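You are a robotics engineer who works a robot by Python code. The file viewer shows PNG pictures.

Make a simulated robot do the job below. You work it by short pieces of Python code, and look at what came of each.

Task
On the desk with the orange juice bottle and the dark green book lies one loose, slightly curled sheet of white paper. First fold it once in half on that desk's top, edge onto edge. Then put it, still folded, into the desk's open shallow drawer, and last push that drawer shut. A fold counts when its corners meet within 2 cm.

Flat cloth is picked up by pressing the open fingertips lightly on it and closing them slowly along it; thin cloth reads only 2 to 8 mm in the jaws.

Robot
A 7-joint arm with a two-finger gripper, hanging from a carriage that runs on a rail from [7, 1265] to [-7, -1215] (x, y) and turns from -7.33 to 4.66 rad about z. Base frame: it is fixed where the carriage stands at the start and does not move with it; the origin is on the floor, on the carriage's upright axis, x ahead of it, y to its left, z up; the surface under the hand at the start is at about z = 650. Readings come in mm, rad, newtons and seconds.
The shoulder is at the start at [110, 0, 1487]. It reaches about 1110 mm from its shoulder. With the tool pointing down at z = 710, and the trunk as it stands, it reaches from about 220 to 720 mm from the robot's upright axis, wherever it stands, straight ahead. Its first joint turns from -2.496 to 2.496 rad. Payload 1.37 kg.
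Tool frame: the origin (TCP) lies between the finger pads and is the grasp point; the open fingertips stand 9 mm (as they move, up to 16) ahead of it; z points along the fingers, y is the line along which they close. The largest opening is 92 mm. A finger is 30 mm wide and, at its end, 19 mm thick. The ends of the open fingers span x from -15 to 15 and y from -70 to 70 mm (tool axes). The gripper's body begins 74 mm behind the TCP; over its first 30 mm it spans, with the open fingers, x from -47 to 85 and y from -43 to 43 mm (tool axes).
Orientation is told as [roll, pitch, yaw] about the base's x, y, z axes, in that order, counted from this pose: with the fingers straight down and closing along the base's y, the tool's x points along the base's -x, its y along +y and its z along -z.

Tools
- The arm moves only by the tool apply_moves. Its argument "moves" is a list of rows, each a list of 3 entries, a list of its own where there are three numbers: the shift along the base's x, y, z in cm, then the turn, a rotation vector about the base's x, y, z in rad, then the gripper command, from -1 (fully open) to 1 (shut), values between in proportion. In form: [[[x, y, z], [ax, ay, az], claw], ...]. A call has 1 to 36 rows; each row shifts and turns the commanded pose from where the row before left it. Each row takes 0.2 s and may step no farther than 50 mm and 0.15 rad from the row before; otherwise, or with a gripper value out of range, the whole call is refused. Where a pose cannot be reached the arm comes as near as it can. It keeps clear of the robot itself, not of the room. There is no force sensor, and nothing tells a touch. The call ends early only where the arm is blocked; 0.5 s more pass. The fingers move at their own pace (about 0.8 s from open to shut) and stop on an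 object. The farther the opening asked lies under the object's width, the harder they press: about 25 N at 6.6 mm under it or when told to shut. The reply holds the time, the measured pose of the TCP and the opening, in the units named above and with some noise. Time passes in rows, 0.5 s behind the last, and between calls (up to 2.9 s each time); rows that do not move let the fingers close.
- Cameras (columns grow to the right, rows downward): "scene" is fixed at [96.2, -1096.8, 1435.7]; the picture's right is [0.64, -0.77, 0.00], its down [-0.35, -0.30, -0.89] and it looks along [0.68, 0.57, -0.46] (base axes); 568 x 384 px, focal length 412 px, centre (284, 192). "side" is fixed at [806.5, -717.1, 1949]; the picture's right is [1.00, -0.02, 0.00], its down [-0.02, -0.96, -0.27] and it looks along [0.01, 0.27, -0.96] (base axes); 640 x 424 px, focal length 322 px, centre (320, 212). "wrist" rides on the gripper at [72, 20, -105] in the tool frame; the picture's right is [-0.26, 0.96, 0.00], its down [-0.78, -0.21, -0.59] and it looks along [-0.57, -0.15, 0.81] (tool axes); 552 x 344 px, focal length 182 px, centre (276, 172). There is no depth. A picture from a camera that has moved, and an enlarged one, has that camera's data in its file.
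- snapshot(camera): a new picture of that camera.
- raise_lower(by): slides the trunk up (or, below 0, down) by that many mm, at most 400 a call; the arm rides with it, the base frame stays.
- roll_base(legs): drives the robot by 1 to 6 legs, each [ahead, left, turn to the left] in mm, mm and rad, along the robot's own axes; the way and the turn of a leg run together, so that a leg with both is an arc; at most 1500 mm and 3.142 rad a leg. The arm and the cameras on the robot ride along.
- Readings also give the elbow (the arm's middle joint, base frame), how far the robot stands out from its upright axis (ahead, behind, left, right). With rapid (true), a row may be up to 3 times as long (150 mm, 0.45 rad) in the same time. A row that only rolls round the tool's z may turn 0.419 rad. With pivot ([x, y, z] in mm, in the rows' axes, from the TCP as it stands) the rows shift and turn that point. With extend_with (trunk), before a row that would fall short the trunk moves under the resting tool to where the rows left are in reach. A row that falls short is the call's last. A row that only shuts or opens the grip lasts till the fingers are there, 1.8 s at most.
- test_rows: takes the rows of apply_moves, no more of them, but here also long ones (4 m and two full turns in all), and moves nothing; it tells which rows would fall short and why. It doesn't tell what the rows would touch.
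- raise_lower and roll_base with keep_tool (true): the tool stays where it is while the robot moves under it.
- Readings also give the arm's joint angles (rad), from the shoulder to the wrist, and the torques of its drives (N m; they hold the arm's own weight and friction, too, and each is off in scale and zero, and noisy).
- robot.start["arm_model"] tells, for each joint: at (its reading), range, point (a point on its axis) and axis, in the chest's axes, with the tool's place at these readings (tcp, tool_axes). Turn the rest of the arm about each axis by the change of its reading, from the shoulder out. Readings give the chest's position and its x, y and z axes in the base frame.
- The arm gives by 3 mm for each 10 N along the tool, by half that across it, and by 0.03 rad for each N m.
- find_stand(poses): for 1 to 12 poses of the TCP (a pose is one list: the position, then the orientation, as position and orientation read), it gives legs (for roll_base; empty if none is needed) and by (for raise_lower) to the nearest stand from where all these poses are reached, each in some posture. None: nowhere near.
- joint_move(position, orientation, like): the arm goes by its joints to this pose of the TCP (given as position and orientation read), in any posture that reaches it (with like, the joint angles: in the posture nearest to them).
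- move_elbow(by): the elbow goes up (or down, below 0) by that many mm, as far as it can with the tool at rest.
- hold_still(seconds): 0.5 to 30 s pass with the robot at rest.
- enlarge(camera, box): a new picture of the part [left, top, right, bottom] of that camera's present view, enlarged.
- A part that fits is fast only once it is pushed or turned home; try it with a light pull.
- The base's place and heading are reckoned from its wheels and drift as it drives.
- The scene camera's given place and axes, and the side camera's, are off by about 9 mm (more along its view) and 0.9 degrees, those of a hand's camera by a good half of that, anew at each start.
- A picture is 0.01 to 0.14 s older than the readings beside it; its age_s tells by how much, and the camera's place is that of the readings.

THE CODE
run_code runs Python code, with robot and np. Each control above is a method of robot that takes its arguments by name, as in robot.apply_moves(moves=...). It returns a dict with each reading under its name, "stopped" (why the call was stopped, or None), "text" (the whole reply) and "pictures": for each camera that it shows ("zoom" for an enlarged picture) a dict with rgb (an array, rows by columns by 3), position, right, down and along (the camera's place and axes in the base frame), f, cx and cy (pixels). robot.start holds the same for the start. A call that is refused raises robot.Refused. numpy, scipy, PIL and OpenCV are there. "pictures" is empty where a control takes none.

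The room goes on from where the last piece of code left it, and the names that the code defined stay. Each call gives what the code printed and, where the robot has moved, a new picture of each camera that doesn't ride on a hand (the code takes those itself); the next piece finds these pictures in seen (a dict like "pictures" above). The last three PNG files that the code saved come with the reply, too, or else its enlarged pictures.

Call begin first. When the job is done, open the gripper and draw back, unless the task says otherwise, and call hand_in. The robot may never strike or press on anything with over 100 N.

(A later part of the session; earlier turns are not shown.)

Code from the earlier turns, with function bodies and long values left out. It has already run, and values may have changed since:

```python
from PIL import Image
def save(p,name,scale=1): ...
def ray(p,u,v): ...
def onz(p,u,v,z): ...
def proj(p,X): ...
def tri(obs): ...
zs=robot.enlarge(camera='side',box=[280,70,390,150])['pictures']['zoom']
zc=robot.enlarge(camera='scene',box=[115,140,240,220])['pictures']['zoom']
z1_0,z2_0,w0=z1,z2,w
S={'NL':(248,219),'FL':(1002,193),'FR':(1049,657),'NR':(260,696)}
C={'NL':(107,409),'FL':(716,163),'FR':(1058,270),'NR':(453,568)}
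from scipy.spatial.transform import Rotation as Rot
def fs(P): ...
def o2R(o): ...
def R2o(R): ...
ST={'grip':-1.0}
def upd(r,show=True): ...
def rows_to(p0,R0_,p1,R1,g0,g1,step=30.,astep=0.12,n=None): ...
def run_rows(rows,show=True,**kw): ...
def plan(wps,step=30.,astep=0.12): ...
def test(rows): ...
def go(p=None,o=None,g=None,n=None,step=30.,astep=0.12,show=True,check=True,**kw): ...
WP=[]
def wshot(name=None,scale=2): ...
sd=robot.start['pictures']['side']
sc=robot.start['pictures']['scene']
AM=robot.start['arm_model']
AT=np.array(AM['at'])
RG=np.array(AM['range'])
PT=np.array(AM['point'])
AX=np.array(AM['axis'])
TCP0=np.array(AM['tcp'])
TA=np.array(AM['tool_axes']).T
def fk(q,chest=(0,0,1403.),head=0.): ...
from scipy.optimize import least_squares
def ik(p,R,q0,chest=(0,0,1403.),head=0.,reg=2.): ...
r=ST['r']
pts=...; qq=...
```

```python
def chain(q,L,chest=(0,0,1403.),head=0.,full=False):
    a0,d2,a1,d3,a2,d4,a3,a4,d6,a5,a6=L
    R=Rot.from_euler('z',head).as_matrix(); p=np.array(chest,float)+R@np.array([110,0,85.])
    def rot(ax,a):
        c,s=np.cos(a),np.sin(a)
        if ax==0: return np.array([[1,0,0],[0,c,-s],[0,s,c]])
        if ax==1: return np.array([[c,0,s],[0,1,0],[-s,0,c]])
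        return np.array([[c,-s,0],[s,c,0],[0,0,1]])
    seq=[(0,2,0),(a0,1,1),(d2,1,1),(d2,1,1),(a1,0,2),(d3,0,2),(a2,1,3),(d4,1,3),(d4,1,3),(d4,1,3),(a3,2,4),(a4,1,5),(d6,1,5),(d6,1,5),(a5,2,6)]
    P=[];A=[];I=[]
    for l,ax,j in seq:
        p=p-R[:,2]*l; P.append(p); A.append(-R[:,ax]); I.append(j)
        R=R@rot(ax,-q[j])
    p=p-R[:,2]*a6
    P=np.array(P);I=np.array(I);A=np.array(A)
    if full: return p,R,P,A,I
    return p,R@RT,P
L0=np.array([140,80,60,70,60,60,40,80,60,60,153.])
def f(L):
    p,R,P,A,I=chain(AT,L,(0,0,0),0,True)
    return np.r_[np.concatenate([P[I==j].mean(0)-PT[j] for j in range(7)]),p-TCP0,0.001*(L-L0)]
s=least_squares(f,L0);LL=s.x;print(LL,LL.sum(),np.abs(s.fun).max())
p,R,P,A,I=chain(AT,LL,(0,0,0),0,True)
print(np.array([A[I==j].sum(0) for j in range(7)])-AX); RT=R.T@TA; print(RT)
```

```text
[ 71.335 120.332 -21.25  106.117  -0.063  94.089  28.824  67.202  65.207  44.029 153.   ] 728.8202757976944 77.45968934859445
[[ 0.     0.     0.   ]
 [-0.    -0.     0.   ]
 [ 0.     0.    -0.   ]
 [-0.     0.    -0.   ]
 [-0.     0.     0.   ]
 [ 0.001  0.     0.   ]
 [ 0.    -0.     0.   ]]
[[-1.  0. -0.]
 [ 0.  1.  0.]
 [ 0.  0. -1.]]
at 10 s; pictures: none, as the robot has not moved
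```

```python
def f(L):
    p,R,P,A,I=chain(AT,L,(0,0,0),0,True)
    return np.r_[np.concatenate([P[I==j][-1]-PT[j] for j in range(7)]),p-TCP0,0.001*(L-L0)]
s=least_squares(f,L0);LL=s.x;print(LL,LL.sum(),np.abs(s.fun).max())
def fk(q,chest=(0,0,1403.),head=0.): return chain(q,LL,chest,head)
r=ST['r'];print(fk(r['joint angles'],r['chest position'])[0],r['position'],r['elbow'],fk(r['joint angles'],r['chest position'])[2])
for dz in (-100,-150,-200,-250,-300):
    for x in (600,700,760,800,830,860):
        s=''
        for z in (825,900,1000):
            q,e=ik(np.array([x,25,z]),o2R([0,0,1.57]),np.array(r['joint angles']),(0,0,1403+dz))
            s+=f' z{z}: e{e:.0f}'
            if z==825: qq=q;pts=fk(q,(0,0,1403+dz))[2]
        print(dz,x,s,qq.round(2),pts[pts[:,2].argmin()].round(0).tolist())
```

```text
[ 84.888  68.225  68.097  68.284  68.208  68.151  68.177  60.845  68.209  60.    153.   ] 836.083451217085 0.0551124655725355
[576.822 -44.912 948.969] [575.9, -45.1, 946.3] [383.9, -161.1, 1166.0] [[ 110.2     -0.5   1488.7  ]
 [ 110.2     -0.5   1403.812]
 [ 119.296    1.183 1336.218]
 [ 137.319    4.519 1270.501]
 [ 163.887    9.436 1207.994]
 [ 192.762  -25.852 1157.163]
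 [ 212.933  -87.946 1137.421]
 [ 259.123 -137.798 1132.345]
 [ 320.997 -164.284 1143.057]
 [ 384.683 -161.467 1167.155]
 [ 435.925 -129.967 1199.249]
 [ 481.656 -101.854 1227.892]
 [ 538.753  -66.98  1214.618]
 [ 575.849  -44.525 1161.967]
 [ 576.123  -44.634 1101.968]]
-100 600  z825: e0 z900: e31 z1000: e74 [-0.4   0.13  0.59  0.44  1.27 -0.68 -0.97] [600.0, 25.0, 978.0]
-100 700  z825: e0 z900: e19 z1000: e81 [-0.56  0.23  0.48  0.31  0.78 -0.68 -1.33] [700.0, 25.0, 978.0]
-100 760  z825: e0 z900: e0 z1000: e0 [-0.46  0.33  0.32  0.22  0.37 -0.64 -1.54] [760.0, 25.0, 978.0]
-100 800  z825: e0 z900: e0 z1000: e0 [-0.29  0.4   0.18  0.13  0.13 -0.58 -1.59] [800.0, 25.0, 978.0]
-100 830  z825: e8 z900: e0 z1000: e0 [-0.04  0.48  0.    0.01  0.   -0.48 -1.54] [821.0, 25.0, 980.0]
-100 860  z825: e31 z900: e20 z1000: e15 [-0.03  0.48  0.    0.01  0.   -0.47 -1.54] [827.0, 24.0, 983.0]
-150 600  z825: e18 z900: e54 z1000: e93 [-0.34  0.15  0.63  0.46  1.4  -0.68 -0.91] [594.0, 20.0, 968.0]
-150 700  z825: e2 z900: e30 z1000: e106 [-0.76  0.24  0.63  0.26  0.93 -0.68 -1.38] [701.0, 25.0, 977.0]
-150 760  z825: e0 z900: e0 z1000: e0 [-0.5   0.34  0.37  0.23  0.41 -0.68 -1.53] [760.0, 25.0, 978.0]
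-150 800  z825: e0 z900: e0 z1000: e0 [-0.33  0.4   0.21  0.16  0.15 -0.63 -1.59] [800.0, 25.0, 978.0]
-150 830  z825: e0 z900: e0 z1000: e0 [-0.05  0.5   0.01  0.02  0.   -0.52 -1.54] [830.0, 25.0, 978.0]
-150 860  z825: e23 z900: e16 z1000: e17 [-0.03  0.5   0.    0.01  0.   -0.5  -1.54] [835.0, 24.0, 981.0]
-200 600  z825: e43 z900: e74 z1000: e111 [-0.22  0.17  0.63  0.5   1.52 -0.68 -0.85] [237.0, -79.0, 946.0]
-200 700  z825: e27 z900: e81 z1000: e130 [-0.92  0.36  0.63  0.16  0.49 -0.68 -1.66] [730.0, 27.0, 973.0]
-200 760  z825: e0 z900: e0 z1000: e0 [-0.7   0.38  0.49  0.19  0.39 -0.68 -1.62] [760.0, 25.0, 978.0]
-200 800  z825: e0 z900: e0 z1000: e0 [-0.33  0.42  0.22  0.19  0.15 -0.68 -1.59] [800.0, 25.0, 978.0]
-200 830  z825: e0 z900: e0 z1000: e0 [-0.15  0.48  0.08  0.09  0.02 -0.6  -1.57] [830.0, 25.0, 978.0]
-200 860  z825: e18 z900: e15 z1000: e21 [-0.03  0.53  0.    0.01  0.   -0.53 -1.54] [841.0, 24.0, 979.0]
-250 600  z825: e64 z900: e93 z1000: e129 [-0.12  0.2   0.63  0.53  1.64 -0.68 -0.78] [243.0, -90.0, 904.0]
-250 700  z825: e67 z900: e106 z1000: e152 [-0.57  0.24  0.63  0.34  1.13 -0.68 -1.22] [287.0, -12.0, 918.0]
-250 760  z825: e0 z900: e0 z1000: e9 [-0.8   0.44  0.54  0.15  0.24 -0.68 -1.72] [760.0, 25.0, 978.0]
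-250 800  z825: e0 z900: e0 z1000: e0 [-0.47  0.46  0.31  0.16  0.13 -0.68 -1.66] [800.0, 25.0, 978.0]
-250 830  z825: e0 z900: e0 z1000: e6 [-0.15  0.49  0.08  0.11  0.02 -0.64 -1.57] [830.0, 25.0, 978.0]
-250 860  z825: e15 z900: e17 z1000: e28 [-0.03  0.55 -0.    0.01  0.   -0.56 -1.54] [843.0, 24.0, 978.0]
-300 600  z825: e84 z900: e111 z1000: e148 [-0.02  0.23  0.63  0.56  1.78 -0.68 -0.71] [253.0, -102.0, 866.0]
-300 700  z825: e94 z900: e130 z1000: e173 [-0.43  0.24  0.63  0.4   1.28 -0.68 -1.11] [286.0, -35.0, 870.0]
-300 760  z825: e0 z900: e0 z1000: e44 [-0.84  0.51  0.54  0.12  0.04 -0.68 -1.8 ] [760.0, 25.0, 978.0]
-300 800  z825: e0 z900: e0 z1000: e32 [-0.54  0.51  0.35  0.12  0.03 -0.68 -1.71] [800.0, 25.0, 978.0]
-300 830  z825: e0 z900: e0 z1000: e24 [-0.1   0.52  0.04  0.12  0.   -0.67 -1.56] [830.0, 25.0, 978.0]
-300 860  z825: e15 z900: e21 z1000: e38 [-0.03  0.58 -0.    0.01  0.   -0.58 -1.54] [843.0, 24.0, 977.0]
at 10 s; pictures: none, as the robot has not moved
```

```python
def test(rows):
    # merge into at most 36 rows
    return robot.test_rows(moves=rows[:36])['text']
def go(p=None,o=None,g=None,n=None,step=30.,astep=0.12,show=True,check=True,**kw):
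    rows=plan([(p,o,g,n)],step,astep)
    ST['bad']=False
    if check and (p is not None or o is not None):
        t=test(rows)
        if not t.startswith('every row'): 
            print('TEST:',t); ST['bad']=True; return None
    return run_rows(rows,show,**kw)
def trunk(by):
    r=robot.raise_lower(by=by,keep_tool=True); upd(r); print(r['chest position'],r['trunk travel left (down, up)']); ST['cp']=ST['p'].copy(); ST['cR']=ST['R'].copy(); return r
go([640,-20,935],[0,-0.1,1.57])
go([760,10,950],[0,0,1.57])
if not ST['bad']:
    trunk(-110)
    wshot('a.png')
```

```text
t 11.4 p [639.4, -20.8, 935.2] o [-0.002, -0.099, 1.571] w 91.5 q [-0.344, 0.171, 0.557, 0.384, 1.201, -0.677, -1.213] elb [429.2, -123.1, 1148.1] stopped None
t 13.0 p [761.0, 9.6, 947.6] o [-0.002, -0.005, 1.57] w 91.5 q [-0.648, 0.354, 0.456, 0.162, 0.419, -0.621, -1.639] elb [532.3, 21.8, 1198.9] stopped None
t 15.3 p [760.9, 9.7, 947.3] o [0.0, 0.001, 1.571] w 91.5 q [-0.73, 0.415, 0.518, 0.171, 0.316, -0.688, -1.7] elb [538.8, 39.2, 1163.7] stopped None
[0.7, 1.0, 1294.2] [-209.0, 372.0]
at 15 s; pictures: scene, side, a.png
```

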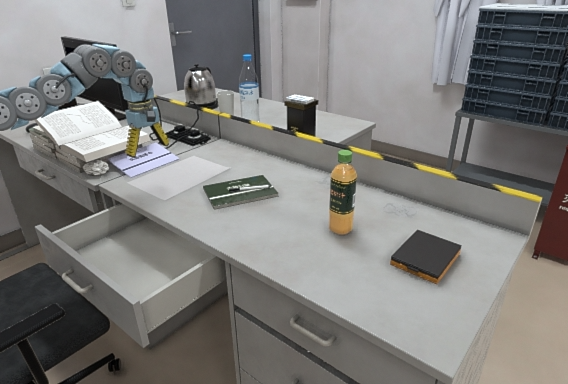

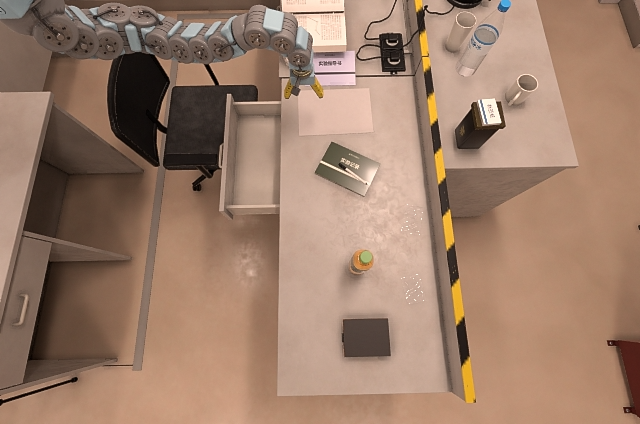

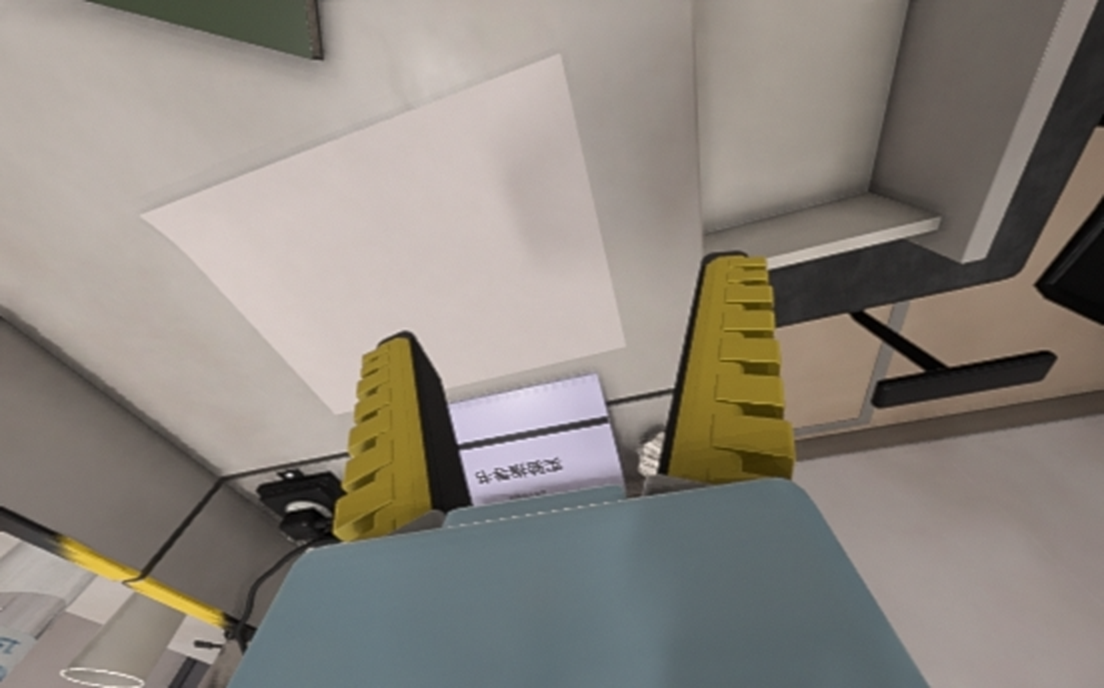

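```python
i0=len(WP)-1
for p,o in [([820,0,900],[0,0,1.57]),([860,-20,900],[0,-0.25,1.9]),([860,40,960],[0,-0.25,1.3]),([800,30,900],[0,0,0.5]),([800,30,920],[0,0,-0.7]),([830,40,930],[0,-0.1,-1.2])]:
    go(p,o,astep=0.15)
    if ST['bad']: continue
    wshot()
def sheet(ps,name,cols=2,scale=1.3):
    ims=[np.array(Image.fromarray(p['rgb']).resize((int(p['rgb'].shape[1]*scale),int(p['rgb'].shape[0]*scale)),Image.LANCZOS)) for p in ps]
    h=max(i.shape[0] for i in ims);w=max(i.shape[1] for i in ims)
    rows=(len(ims)+cols-1)//cols
    out=np.zeros((rows*h,cols*w,3),np.uint8)
    for k,i in enumerate(ims): out[k//cols*h:k//cols*h+i.shape[0],k%cols*w:k%cols*w+i.shape[1]]=i
    Image.fromarray(out).save(name)
sheet(WP[i0+1:],'a.png',2,1)
print(i0,len(WP))
```

```text
t 16.5 p [820.0, -2.1, 899.6] o [0.002, 0.001, 1.57] w 91.5 q [-0.347, 0.508, 0.237, 0.026, 0.019, -0.546, -1.695] elb [599.2, 29.7, 1194.6] stopped None
TEST: would fall short: row 1, 2, 3 (row 1: the arm can't take that pose from this posture; short by 3.0 mm and 0.017 rad; no clear posture reaches the last pose from here; it does with the tool turned by [0.087, -0.244, -0.07] rad about the base axes; with extend_with the robot looks for a place from which the rows are in reach)
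TEST: would fall short: row 3 (row 3: the arm can't take that pose from this posture; short by 10.0 mm and 0.035 rad; no clear posture reaches the last pose from here; it does with the tool turned by [-0.07, -0.244, -0.07] rad about the base axes; with extend_with the robot looks for a place from which the rows are in reach)
t 18.6 p [799.8, 30.0, 901.0] o [-0.003, -0.003, 0.501] w 91.5 q [-0.599, 0.531, 0.377, -0.005, -0.014, -0.52, -0.654] elb [580.2, 63.0, 1207.9] stopped None
t 20.6 p [799.1, 30.3, 919.7] o [-0.003, -0.002, -0.697] w 91.5 q [-0.618, 0.536, 0.389, 0.003, -0.031, -0.538, 0.541] elb [578.9, 65.8, 1219.0] stopped None
t 21.9 p [829.1, 39.5, 930.6] o [-0.001, -0.105, -1.198] w 91.5 q [-0.456, 0.525, 0.243, 0.026, -0.098, -0.545, 1.157] elb [595.4, 76.7, 1214.6] stopped None
6 11
at 22 s; pictures: scene, side, a.png
```

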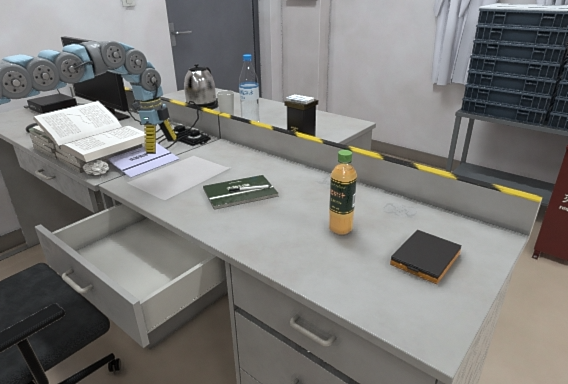

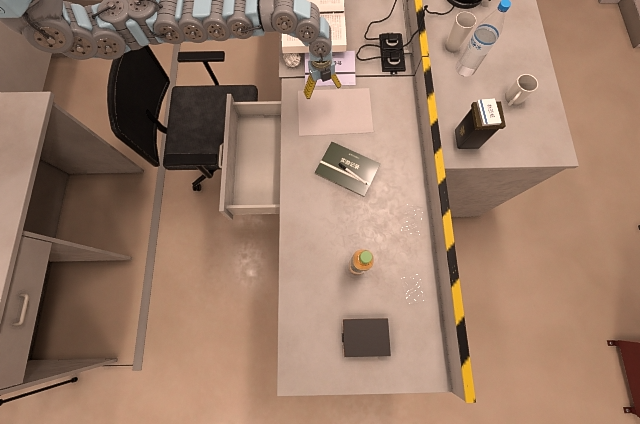

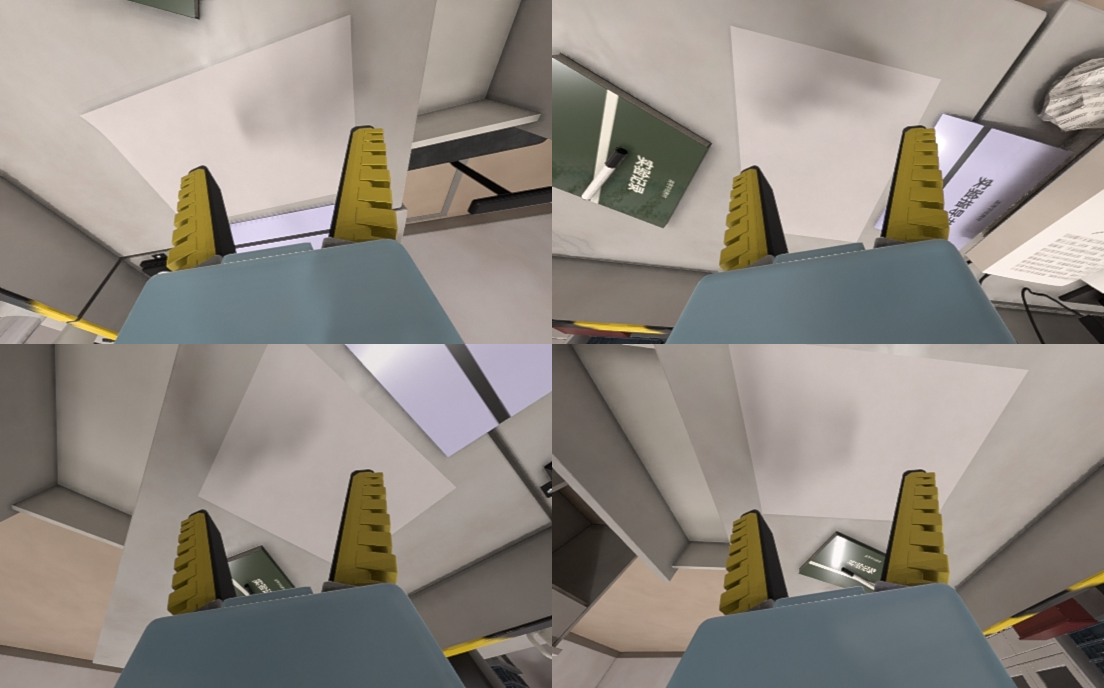

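```python
import cv2
OBS={0:{'NL':(400,169.5),'NR':(283.5,195.5),'DR':(14.5,61),'LN':(411.5,181)},
1:{'NR':(163.5,118),'FR':(10.5,170.5),'FL':(112,238),'LF':(135.5,239)},
2:{'NL':(80,23),'DR':(492,129.5),'DL':(222,196.5)},
3:{'NR':(161,9.5),'NL':(144,159),'LN':(121,161.5)},
4:{'NR':(152,63),'LF':(45,186),'LN':(166,198)},
5:{'NL':(302.5,218.5),'LN':(301,231),'DL':(439,97)},
6:{'NR':(280,27),'FR':(70,107.5),'FL':(166.5,207.5),'NL':(312.5,173),'LN':(298.5,187)},
7:{'NR':(349,15),'FR':(81,116)},
8:{'NR':(179,26),'NL':(388,79),'LN':(391,114)},
9:{'NR':(198,152),'FL':(456,143),'LF':(448,113)},
10:{'FL':(476,26)}}
FOBS=[('side',zs,{k:(v[0]/2,v[1]/2) for k,v in {**S,'LN':(325,168),'LF':(857,158)}.items()}),
('scene',zc,{k:(v[0]/2,v[1]/2) for k,v in {**C,'LN':(147,359),'LF':(587,189)}.items()}),
('side',z1_0,{'DR':(128,361),'DL':(145,114)}),('scene',z2_0,{'DR':(223,305),'DL':(59,178)})]
def corr(p,x):
    # x: 3 shift in camera axes (mm), 3 rot in camera axes
    B=np.array([p['right'],p['down'],p['along']]).T
    U,_,Vt=np.linalg.svd(B);B=U@Vt
    B2=B@Rot.from_rotvec(x[3:6]).as_matrix()
    q=dict(p);q['position']=np.array(p['position'])+B@x[:3];q['right'],q['down'],q['along']=B2.T
    return q
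names=['NL','NR','FL','FR','LN','LF','DR','DL']
X0=np.array([[722,125,810],[725,-78,810],[1020,128,810],[1024,-78,820],[758,148,815],[964,145,815],[428,-372,770],[425,147,770]],float)
def res(x,verbose=False):
    cw,cs,cc=x[:6],x[6:12],x[12:18];X=dict(zip(names,x[18:42].reshape(-1,3)));pe=x[42:].reshape(-1,6)
    out=[]
    for i,ob in OBS.items():
        p=corr(corr(WP[i],cw),pe[i])
        for k,uv in ob.items():
            e=proj(p,X[k])-uv; out+=list(e/0.6)
            if verbose: print(i,k,e.round(1))
    for n,p,ob in FOBS:
        p=corr(p,cs if n=='side' else cc)
        for k,uv in ob.items():
            e=proj(p,X[k])-uv; out+=list(e/(0.7 if k[0]!='D' else 1.5))
            if verbose: print(n,k,e.round(1))
    out+=list(cw/np.array([3,3,4,.006,.006,.006]))+list(cs/np.array([6,6,10,.01,.01,.01]))+list(cc/np.array([6,6,10,.01,.01,.01]))
    out+=list((pe/np.array([.6,.6,.6,.0015,.0015,.0015])).ravel())
    return np.array(out)
x0=np.r_[np.zeros(18),X0.ravel(),np.zeros(6*11)]
s=least_squares(res,x0,loss='soft_l1',x_scale='jac');xb=s.x
res(xb,True)
X=dict(zip(names,xb[18:42].reshape(-1,3)));print(X,xb[:18].reshape(3,6))
print([np.linalg.norm(X[a]-X[b]) for a,b in (('NL','NR'),('FL','FR'),('NL','FL'),('NR','FR'))])
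```

```text
0 NL [-0.1 -0.3]
0 NR [-0.7 -0. ]
0 DR [-0.1  0.1]
0 LN [0.1 0. ]
1 NR [-0.1  0.1]
1 FR [-0.  -0.6]
1 FL [-0.3 -0.1]
1 LF [0. 0.]
2 NL [0.8 0.2]
2 DR [-0.  -0.3]
2 DL [-6.6  0.8]
3 NR [-0.1  0. ]
3 NL [-0.5 -0.1]
3 LN [0.1 0.2]
4 NR [-0.4 -0. ]
4 LF [-0.  -0.6]
4 LN [-0.3  0.4]
5 NL [0.1 0.1]
5 LN [-0.  -0.3]
5 DL [-0.2 -0.4]
6 NR [-0.2 -0.2]
6 FR [0.  0.3]
6 FL [ 0.9 -0.4]
6 NL [0.2 0.2]
6 LN [-0.4 -0.3]
7 NR [0.9 0.1]
7 FR [-0.1  0.1]
8 NR [0.1 0.3]
8 NL [0.6 0.5]
8 LN [-0.2 -0.5]
9 NR [ 0.2 -0.2]
9 FL [0.1 0.5]
9 LF [-0.1 -0.3]
10 FL [0.3 0. ]
side NL [0.  0.3]
side FL [-0. -0.]
side FR [0.  0.1]
side NR [-0.2 -0. ]
side LN [ 0.1 -0.3]
side LF [ 0.  -0.1]
scene NL [ 0.4 -0.3]
scene FL [-0.2  0.3]
scene FR [-0.1 -0.1]
scene NR [-0.   0.3]
scene LN [-0. -0.]
scene LF [ 0.1 -0.3]
side DR [-0.1 -0.3]
side DL [0.2 1. ]
scene DR [-1.9  0.3]
scene DL [0.6 0.1]
{'NL': array([730.588, 131.594, 798.912]), 'NR': array([733.62 , -77.163, 800.082]), 'FL': array([1027.007,  135.873,  798.571]), 'FR': array([1029.926,  -71.845,  805.302]), 'LN': array([761.254, 152.573, 801.644]), 'LF': array([970.443, 150.76 , 802.296]), 'DR': array([ 424.423, -369.1  ,  769.628]), 'DL': array([428.214, 145.291, 767.675])} [[-0.468 -0.302 -4.21   0.008 -0.008  0.009]
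 [-2.365 -0.363 -2.252  0.003 -0.002  0.003]
 [-4.86   6.751 11.096 -0.008  0.008  0.017]]
[np.float64(208.78161406524833), np.float64(207.84721484545014), np.float64(296.44989647130546), np.float64(296.4001372956086)]
at 22 s; pictures: none, as the robot has not moved
```

```python
CW,CS,CC=xb[:6],xb[6:12],xb[12:18]
def cal(p,cam): return corr(p,{'wrist':CW,'side':CS,'scene':CC}[cam])
def zoom(cam,box,name=None,scale=2):
    p=cal(robot.enlarge(camera=cam,box=[float(b) for b in box])['pictures']['zoom'],cam)
    if name: save(p,name,scale)
    return p
SD=cal(sd,'side');SC=cal(sc,'scene')
def zoomat(cam,X,half,name=None,scale=2):
    P=SD if cam=='side' else SC
    c=proj(P,X); d=(np.array(X)-P['position'])@P['along']; h=half*P['f']/d
    H,W=P['rgb'].shape[:2]
    return zoom(cam,[max(0,c[0]-h*W/H),max(0,c[1]-h),min(W,c[0]+h*W/H),min(H,c[1]+h)],name,scale)
_ws=wshot
def wshot(name=None,scale=2): return cal(_ws(name,scale),'wrist')
go([790,20,900],[0,0,0.9],astep=0.15)
G=[]
for g in (-1,-0.5,0,0.5,0.8,1):
    go(g=g,n=3); G.append((g,ST['r']['width'],ST['p'].copy(),ST['R'].copy(),zoomat('scene',ST['p']+[0,0,40],85),wshot()))
sheet([g[4] for g in G],'a.png',3,0.9)
sheet([g[5] for g in G],'b.png',3,0.9)
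```

```text
t 25.4 p [789.9, 21.0, 901.0] o [-0.003, 0.001, 0.896] w 91.5 q [-0.668, 0.504, 0.429, 0.028, 0.044, -0.548, -1.084] elb [569.1, 62.7, 1194.3] stopped None
t 26.1 p [789.7, 21.5, 901.4] o [-0.003, 0.002, 0.896] w 91.5 q [-0.674, 0.503, 0.433, 0.03, 0.044, -0.548, -1.082] elb [569.6, 63.5, 1194.8] stopped None
t 27.5 p [789.0, 21.9, 900.2] o [-0.003, 0.002, 0.896] w 69.4 q [-0.674, 0.503, 0.433, 0.03, 0.044, -0.548, -1.082] elb [569.6, 63.5, 1194.8] stopped None
t 28.9 p [789.0, 21.9, 900.2] o [-0.003, 0.0, 0.896] w 46.7 q [-0.674, 0.504, 0.433, 0.03, 0.044, -0.548, -1.082] elb [569.6, 63.5, 1194.8] stopped None
t 30.3 p [789.1, 22.0, 900.2] o [-0.003, 0.0, 0.896] w 24.0 q [-0.674, 0.504, 0.433, 0.03, 0.044, -0.548, -1.082] elb [569.6, 63.5, 1194.8] stopped None
t 31.7 p [789.1, 22.0, 900.1] o [-0.003, 0.0, 0.896] w 11.5 q [-0.674, 0.504, 0.433, 0.03, 0.044, -0.548, -1.082] elb [569.6, 63.5, 1194.8] stopped None
t 33.5 p [789.1, 22.0, 900.2] o [-0.003, 0.0, 0.896] w 0.0 q [-0.674, 0.504, 0.433, 0.03, 0.044, -0.548, -1.082] elb [569.6, 63.5, 1194.8] stopped None
at 34 s; pictures: scene, side, a.png, b.png
```

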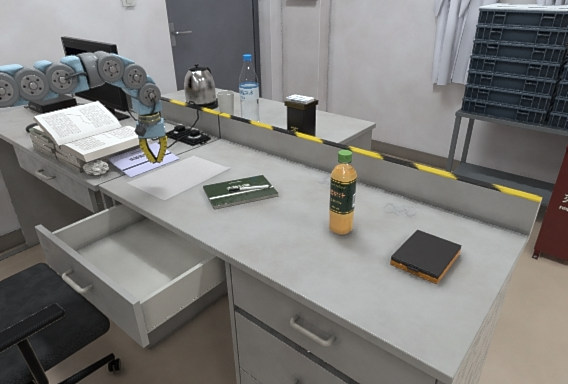

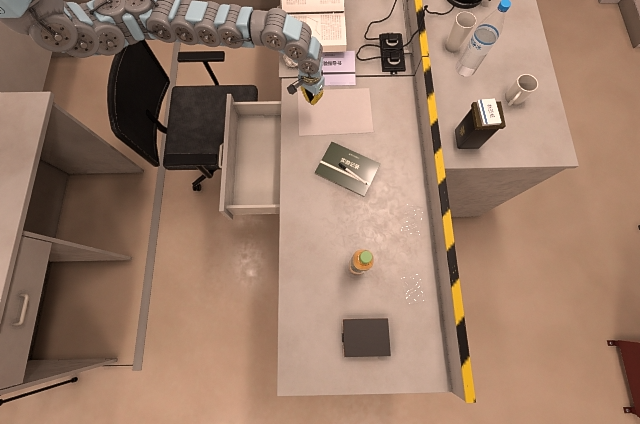

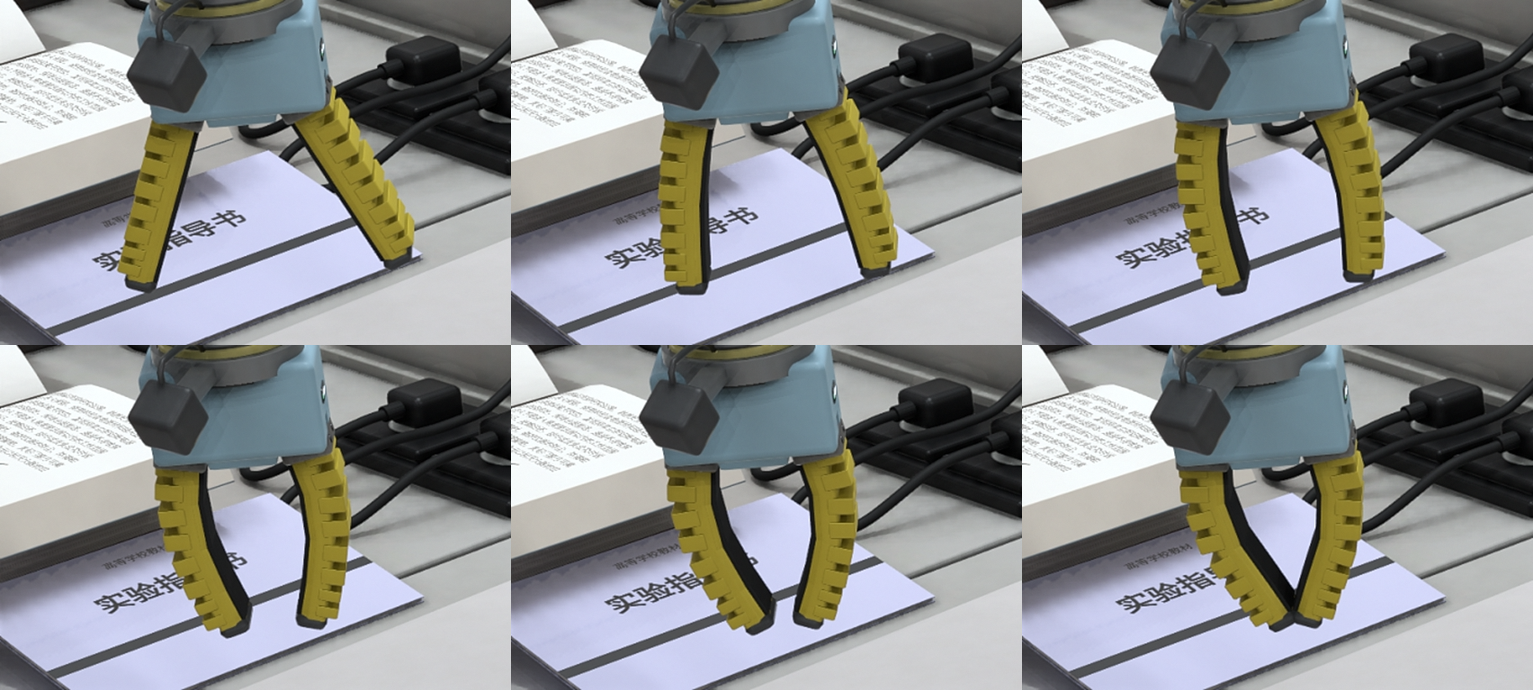

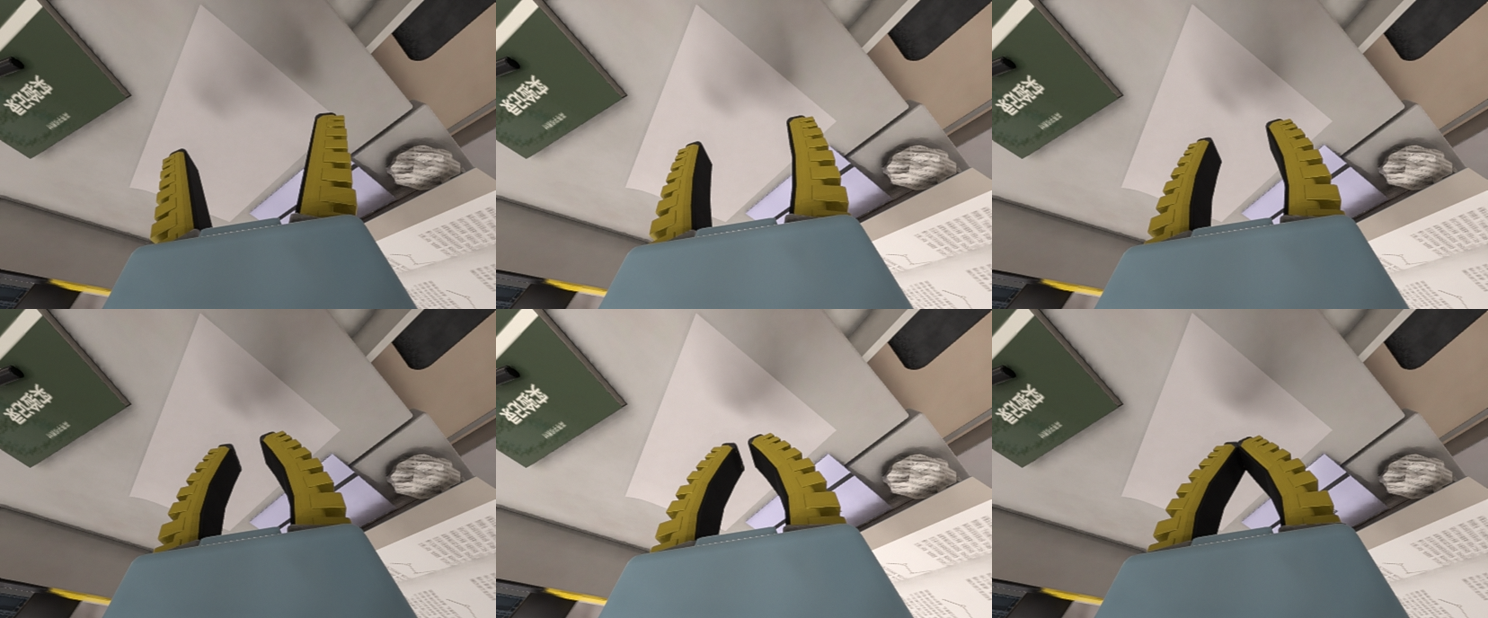

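```python
go([740,-180,880],[0,0,0],g=-1,astep=0.15)
go([720,-190,830])
def probe(zs,rest=1):
    for z in zs:
        p=ST['cp'].copy();p[2]=z
        r=go(p,n=rest,show=False,check=False)
        print(f"cmd {z:.1f} meas {ST['p'].round(1)} dz {ST['p'][2]-z:+.1f} w {r['width']} tq {r['joint torques']} o {r['orientation']}")
        if r['stopped'] or ST['p'][2]-z>3: break
probe([820,816,814,812,811,810,809,808,807,806,805])
```

```text
t 35.4 p [739.8, -179.7, 879.9] o [0.003, -0.002, -0.003] w 92.0 q [-0.51, 0.511, 0.529, -0.002, 0.035, -0.515, -0.545] elb [550.4, -64.4, 1188.8] stopped None
t 36.2 p [719.2, -189.5, 831.4] o [0.003, -0.004, -0.001] w 92.0 q [-0.52, 0.503, 0.55, -0.037, 0.061, -0.466, -0.586] elb [539.3, -71.6, 1169.2] stopped None
cmd 820.0 meas [ 719.2 -190.1  820.9] dz +0.9 w 92.0 tq [-0.37, 15.31, 0.06, 4.34, -0.09, -0.09, -0.09] o [0.001, -0.002, -0.003]
cmd 816.0 meas [ 719.  -189.9  816.9] dz +0.9 w 92.0 tq [-0.46, 16.27, 0.33, 4.87, -0.1, -0.07, -0.11] o [0.001, 0.0, -0.003]
cmd 814.0 meas [ 719.4 -190.6  814.2] dz +0.2 w 92.0 tq [-0.08, 15.63, 0.8, 4.2, -0.07, -0.09, -0.09] o [0.001, -0.002, -0.001]
cmd 812.0 meas [ 718.1 -189.1  811.6] dz -0.4 w 92.0 tq [-0.33, 15.81, 0.77, 4.64, -0.13, -0.07, -0.1] o [0.003, -0.002, -0.001]
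cmd 811.0 meas [ 719.2 -189.7  811.4] dz +0.4 w 92.0 tq [0.12, 15.9, 0.81, 4.35, -0.03, -0.09, -0.08] o [0.001, -0.002, -0.001]
cmd 810.0 meas [ 719.  -189.2  810.3] dz +0.3 w 92.0 tq [0.0, 16.67, 0.65, 4.6, -0.05, 0.09, -0.09] o [0.001, -0.002, -0.001]
cmd 809.0 meas [ 719.9 -189.7  810. ] dz +1.0 w 92.0 tq [-0.28, 15.7, 0.36, 3.45, 0.01, 0.27, -0.09] o [0.001, -0.002, -0.003]
cmd 808.0 meas [ 719.9 -189.9  810. ] dz +2.0 w 92.0 tq [0.73, 13.11, 0.35, 2.3, 0.15, 2.02, -0.09] o [0.001, -0.001, -0.002]
cmd 807.0 meas [ 719.9 -190.   809.9] dz +2.9 w 92.0 tq [0.79, 9.71, -0.13, 1.27, 0.16, 2.76, -0.16] o [0.001, -0.001, -0.002]
cmd 806.0 meas [ 719.9 -190.1  809.9] dz +3.9 w 92.0 tq [0.68, 6.82, -0.45, -0.47, 0.23, 3.5, -0.16] o [0.001, -0.001, -0.002]
at 40 s; pictures: scene, side
```

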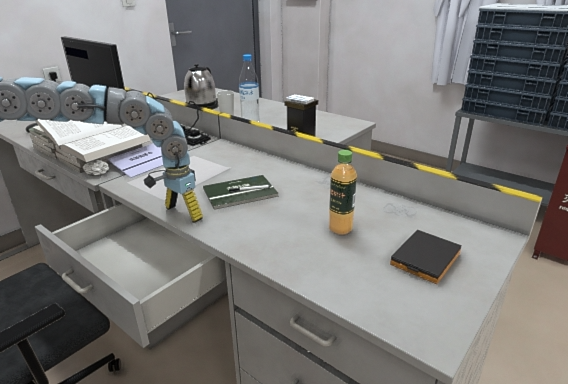

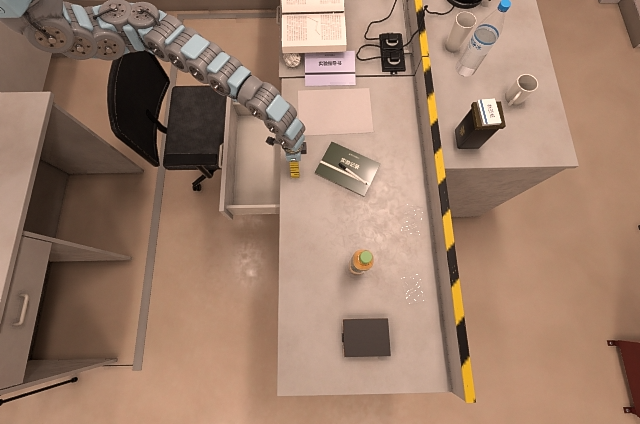

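```python
def touch(z0,zmin,step=1.,thr=1.7,verbose=False):
    z=z0;prev=None
    while z>=zmin:
        p=ST['cp'].copy();p[2]=z
        r=go(p,n=1,show=False,check=False)
        if verbose: print(f"cmd {z:.1f} meas {ST['p'].round(1)} dz {ST['p'][2]-z:+.1f} w {r['width']} tq {r['joint torques']}")
        if r['stopped'] or (ST['p'][2]-z>thr and prev is not None and prev-ST['p'][2]<0.4*step): return ST['p'][2]
        prev=ST['p'][2]; z-=step
    return None
TZ={-1:810.0}
for g in (-0.6,-0.2,0.2,0.6,0.85,1):
    go([720,-190,826],show=False,check=False); go(g=g,n=2,show=False)
    z=touch(820,806); TZ[g]=z; print(g,ST['r']['width'],z,ST['r']['joint torques'])
go([720,-190,840])
```

```text
-0.6 73.7 818.0 [0.08, 15.3, 0.55, 3.51, -0.02, -0.12, -0.09]
-0.2 55.2 815.8 [0.47, 8.5, -0.24, -1.6, 0.2, 1.37, -0.07]
0.2 36.8 816.0 [-0.29, 10.52, -0.09, -0.52, 0.18, 0.89, -0.03]
0.6 20.2 814.5 [0.29, 9.65, -0.08, 0.32, 0.13, 1.21, -0.1]
0.85 8.4 813.3 [0.36, 9.75, -1.0, -0.89, 0.24, 1.03, -0.11]
1 0.0 812.3 [0.31, 7.28, -1.2, -2.42, 0.27, 1.69, -0.06]
t 76.7 p [720.6, -189.0, 841.0] o [0.0, -0.001, 0.002] w 0.0 q [-0.531, 0.51, 0.557, -0.035, 0.038, -0.469, -0.59] elb [541.2, -72.2, 1174.2] stopped None
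at 77 s; pictures: scene, side
```

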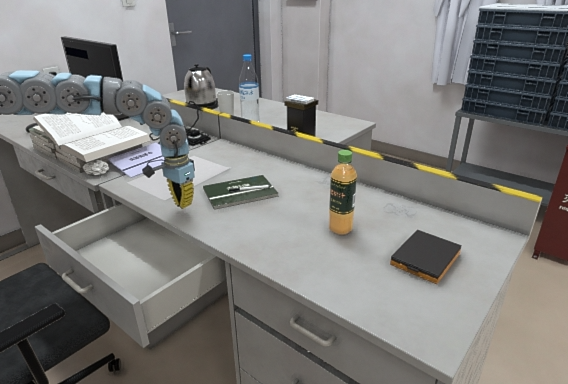

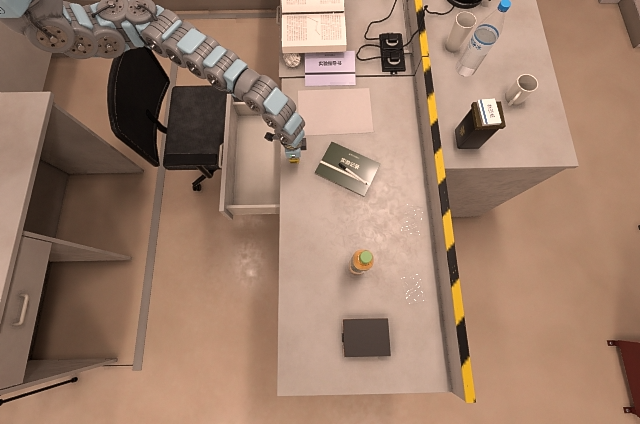

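```python
TZ[-0.6]=813.6
def tipz(g):
    ks=sorted(TZ); return float(np.interp(g,ks,[TZ[k] for k in ks]))
go([730,-150,860],g=-1,show=False)
go([812,28,850],[0,0,0.015])
go([812,28,820])
probe([815,814,813,812,811,810,809.3])
w=wshot('a.png'); zoomat('scene',[830,28,810],130,'b.png')
```

```text
t 79.5 p [811.4, 28.6, 850.0] o [-0.003, 0.004, 0.01] w 91.6 q [-0.384, 0.49, 0.232, 0.01, 0.04, -0.51, -0.089] elb [589.9, 45.0, 1162.5] stopped None
t 80.3 p [813.7, 28.8, 819.5] o [-0.002, -0.001, 0.011] w 91.6 q [-0.274, 0.475, 0.155, 0.012, 0.042, -0.492, -0.051] elb [593.2, 36.5, 1141.0] stopped None
cmd 815.0 meas [812.5  28.  814. ] dz -1.0 w 91.6 tq [-0.53, 23.15, 0.26, 4.16, 0.04, -0.07, -0.11] o [-0.002, -0.001, 0.011]
cmd 814.0 meas [812.5  28.2 813.3] dz -0.7 w 91.6 tq [-0.22, 22.95, 0.34, 4.12, -0.04, -0.03, -0.03] o [-0.002, -0.001, 0.011]
cmd 813.0 meas [812.2  29.6 811.9] dz -1.1 w 91.6 tq [-0.21, 24.1, 0.33, 4.25, -0.12, -0.02, -0.04] o [-0.002, -0.001, 0.011]
cmd 812.0 meas [812.3  29.5 812. ] dz +0.0 w 91.6 tq [0.57, 23.49, 0.05, 4.27, -0.09, -0.04, -0.06] o [-0.002, -0.001, 0.011]
cmd 811.0 meas [811.7  28.7 811.4] dz +0.4 w 91.6 tq [-0.23, 24.24, 0.46, 4.52, -0.05, 0.07, -0.1] o [-0.002, 0.001, 0.011]
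cmd 810.0 meas [811.5  29.6 810.5] dz +0.5 w 92.0 tq [0.27, 19.38, -0.26, 1.92, -0.1, -0.71, -0.11] o [0.0, 0.001, 0.01]
cmd 809.3 meas [811.5  29.5 810.5] dz +1.2 w 92.0 tq [0.59, 20.33, -0.08, 1.73, -0.2, -0.56, -0.07] o [0.0, 0.001, 0.01]
at 84 s; pictures: scene, side, a.png, b.png
```

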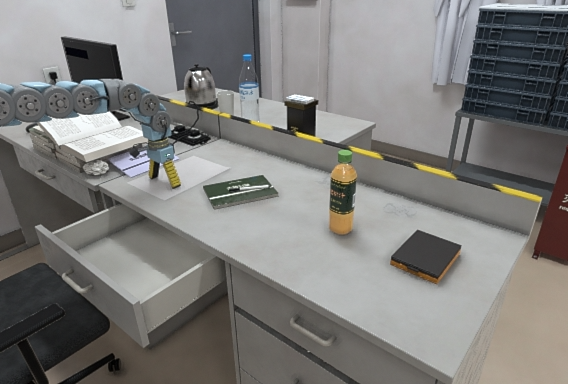

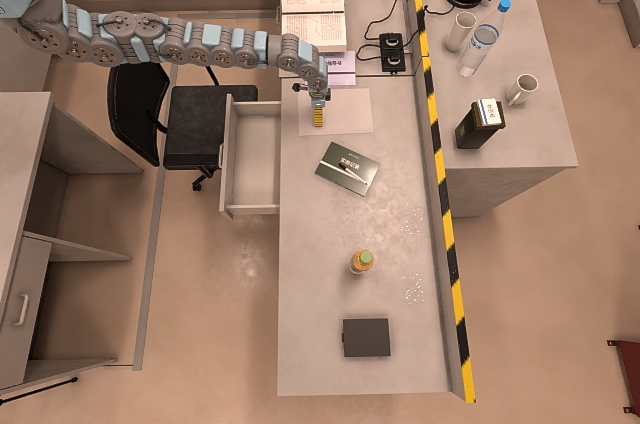

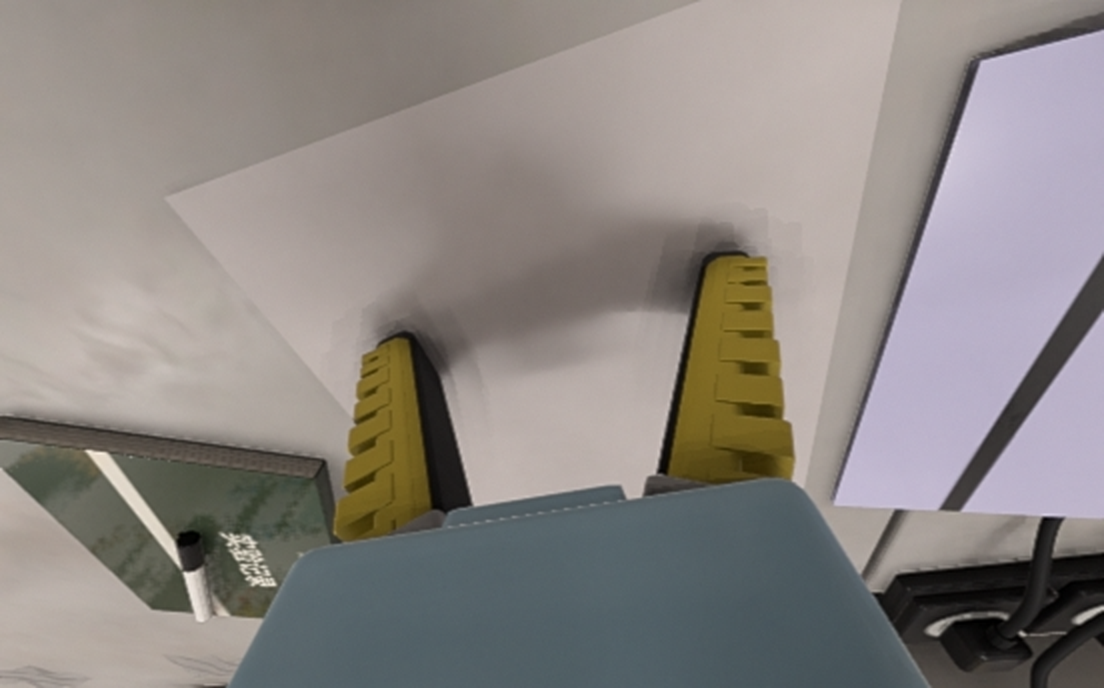

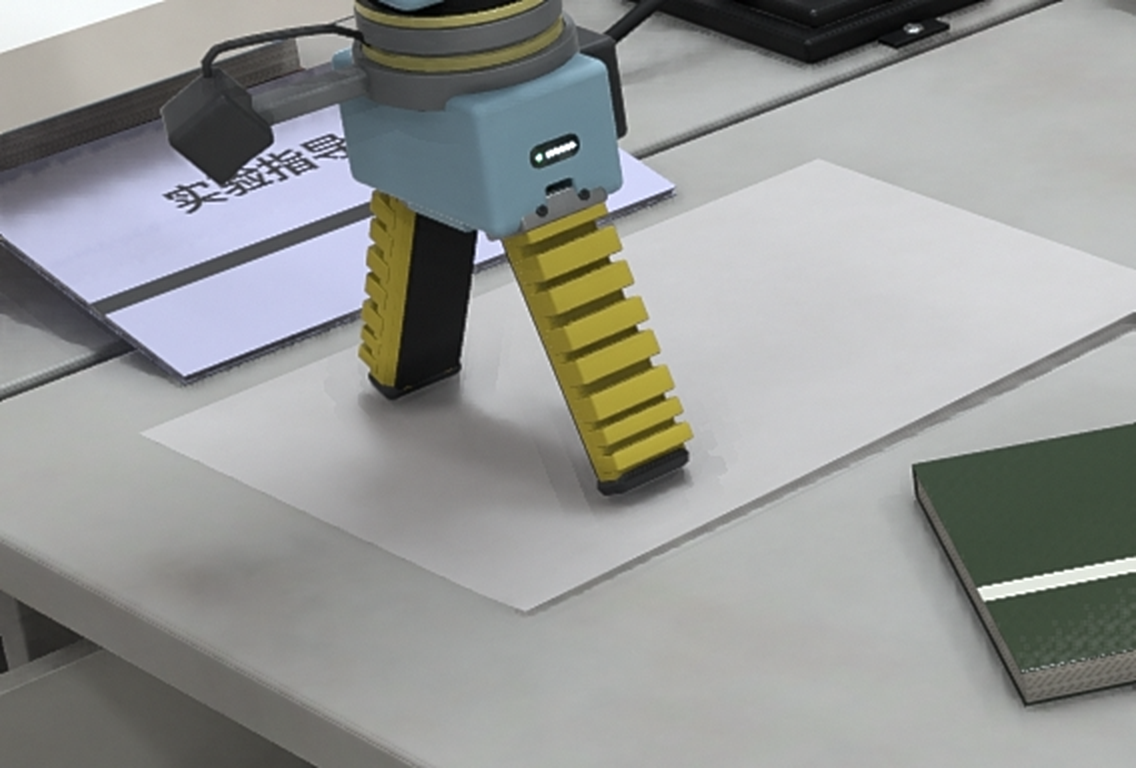

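```python
go([782,28,809.0],step=5)
print(ST['r']['joint torques'])
w=wshot('a.png'); p=zoom('side',[260,70,390,150],'b.png')
```

```text
t 85.5 p [784.6, 28.6, 810.2] o [0.0, -0.001, 0.012] w 92.0 q [-0.588, 0.496, 0.368, -0.038, 0.056, -0.45, -0.169] elb [572.9, 61.5, 1153.5] stopped None
[-0.19, 11.82, 0.37, -2.14, -0.17, -1.29, -0.1]
at 85 s; pictures: scene, side, a.png, b.png
```

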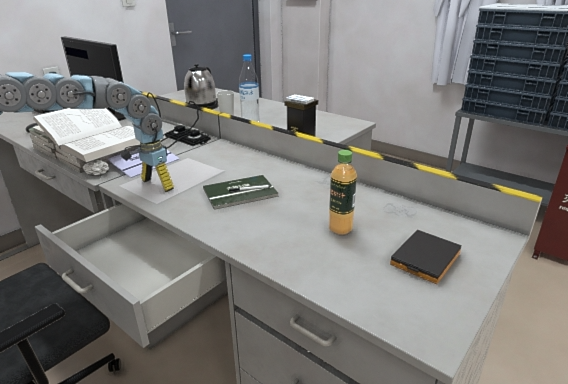

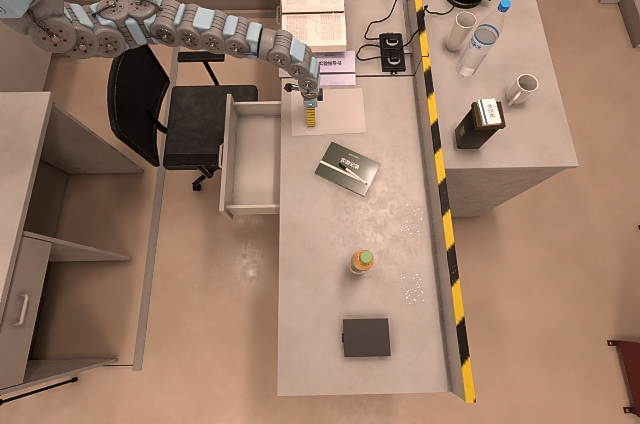

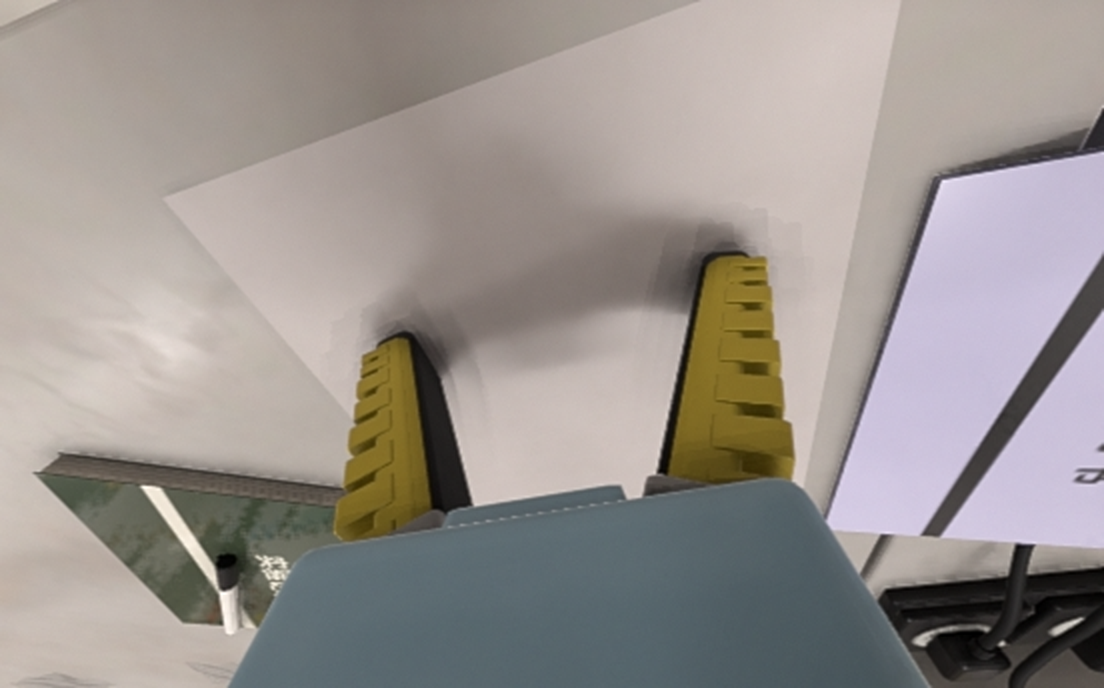

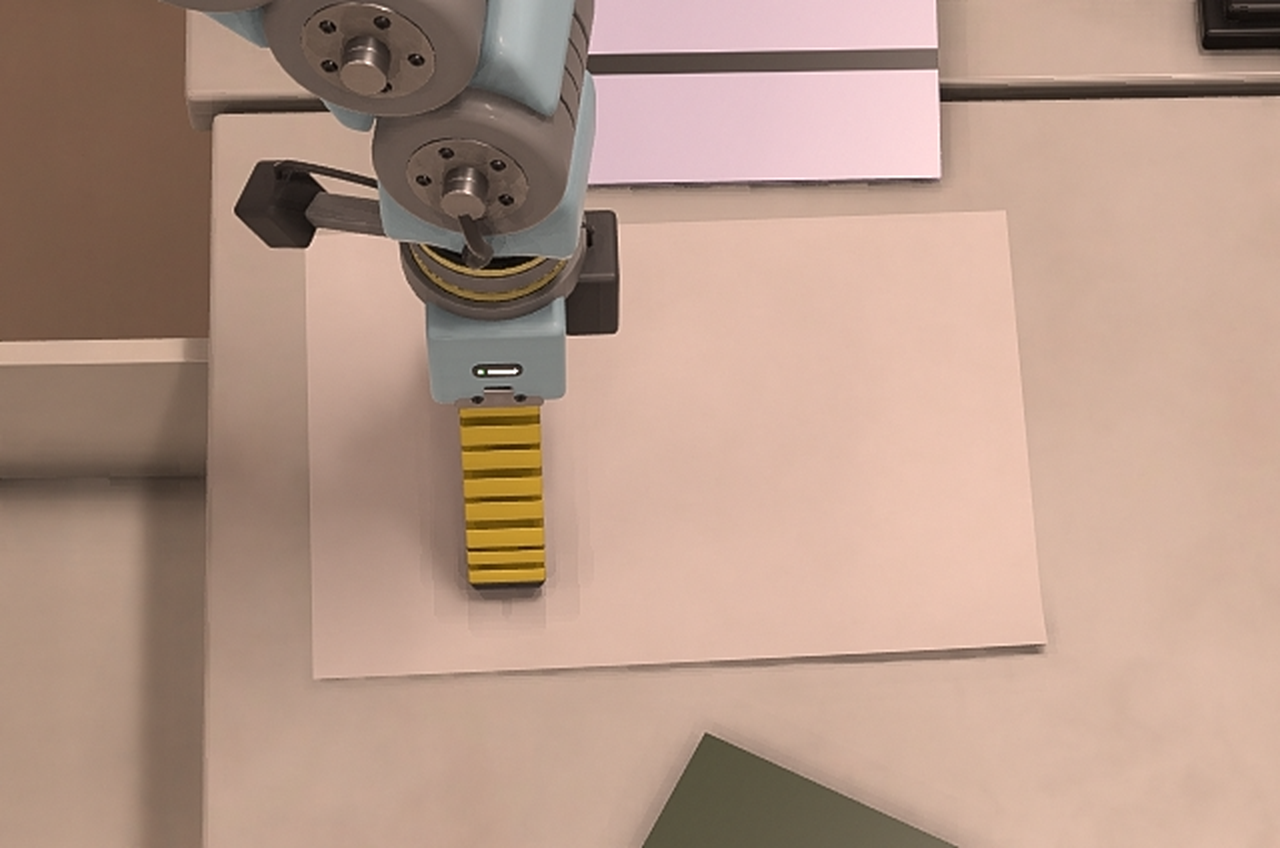

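```python
print('desk edge',onz(p,213/2,115/2,800),onz(p,203/2,840/2,800))
go([735,28,809.3],step=6)
go([735,28,825],show=False)
go([812,28,825],show=False)
go([812,28,809.3],step=4)
go([742,28,809.3],step=6)
go([742,28,830],show=False)
go([790,28,880])
w=wshot('a.png'); pc=zoomat('scene',[680,28,790],130,'b.png'); ps=zoom('side',[240,70,370,150],'c.png')
```

```text
desk edge [662.094 191.821 800.   ] [ 660.496 -147.536  800.   ]
t 87.6 p [734.8, 28.7, 811.4] o [0.0, -0.001, 0.01] w 92.0 q [-0.85, 0.56, 0.562, -0.106, -0.108, -0.398, -0.244] elb [543.5, 71.6, 1180.0] stopped None
t 90.7 p [811.6, 29.1, 810.4] o [0.0, -0.001, 0.012] w 91.7 q [-0.328, 0.475, 0.194, 0.01, 0.056, -0.492, -0.072] elb [596.3, 43.5, 1133.8] stopped None
t 93.6 p [740.2, 28.6, 810.5] o [0.0, -0.001, 0.012] w 91.7 q [-0.843, 0.531, 0.545, -0.08, -0.017, -0.419, -0.251] elb [544.1, 75.8, 1172.3] stopped None
t 95.3 p [789.7, 27.9, 878.8] o [0.0, 0.001, 0.01] w 91.7 q [-0.654, 0.525, 0.417, -0.007, -0.005, -0.515, -0.188] elb [575.0, 66.8, 1189.8] stopped None
at 95 s; pictures: scene, side, a.png, b.png, c.png
```

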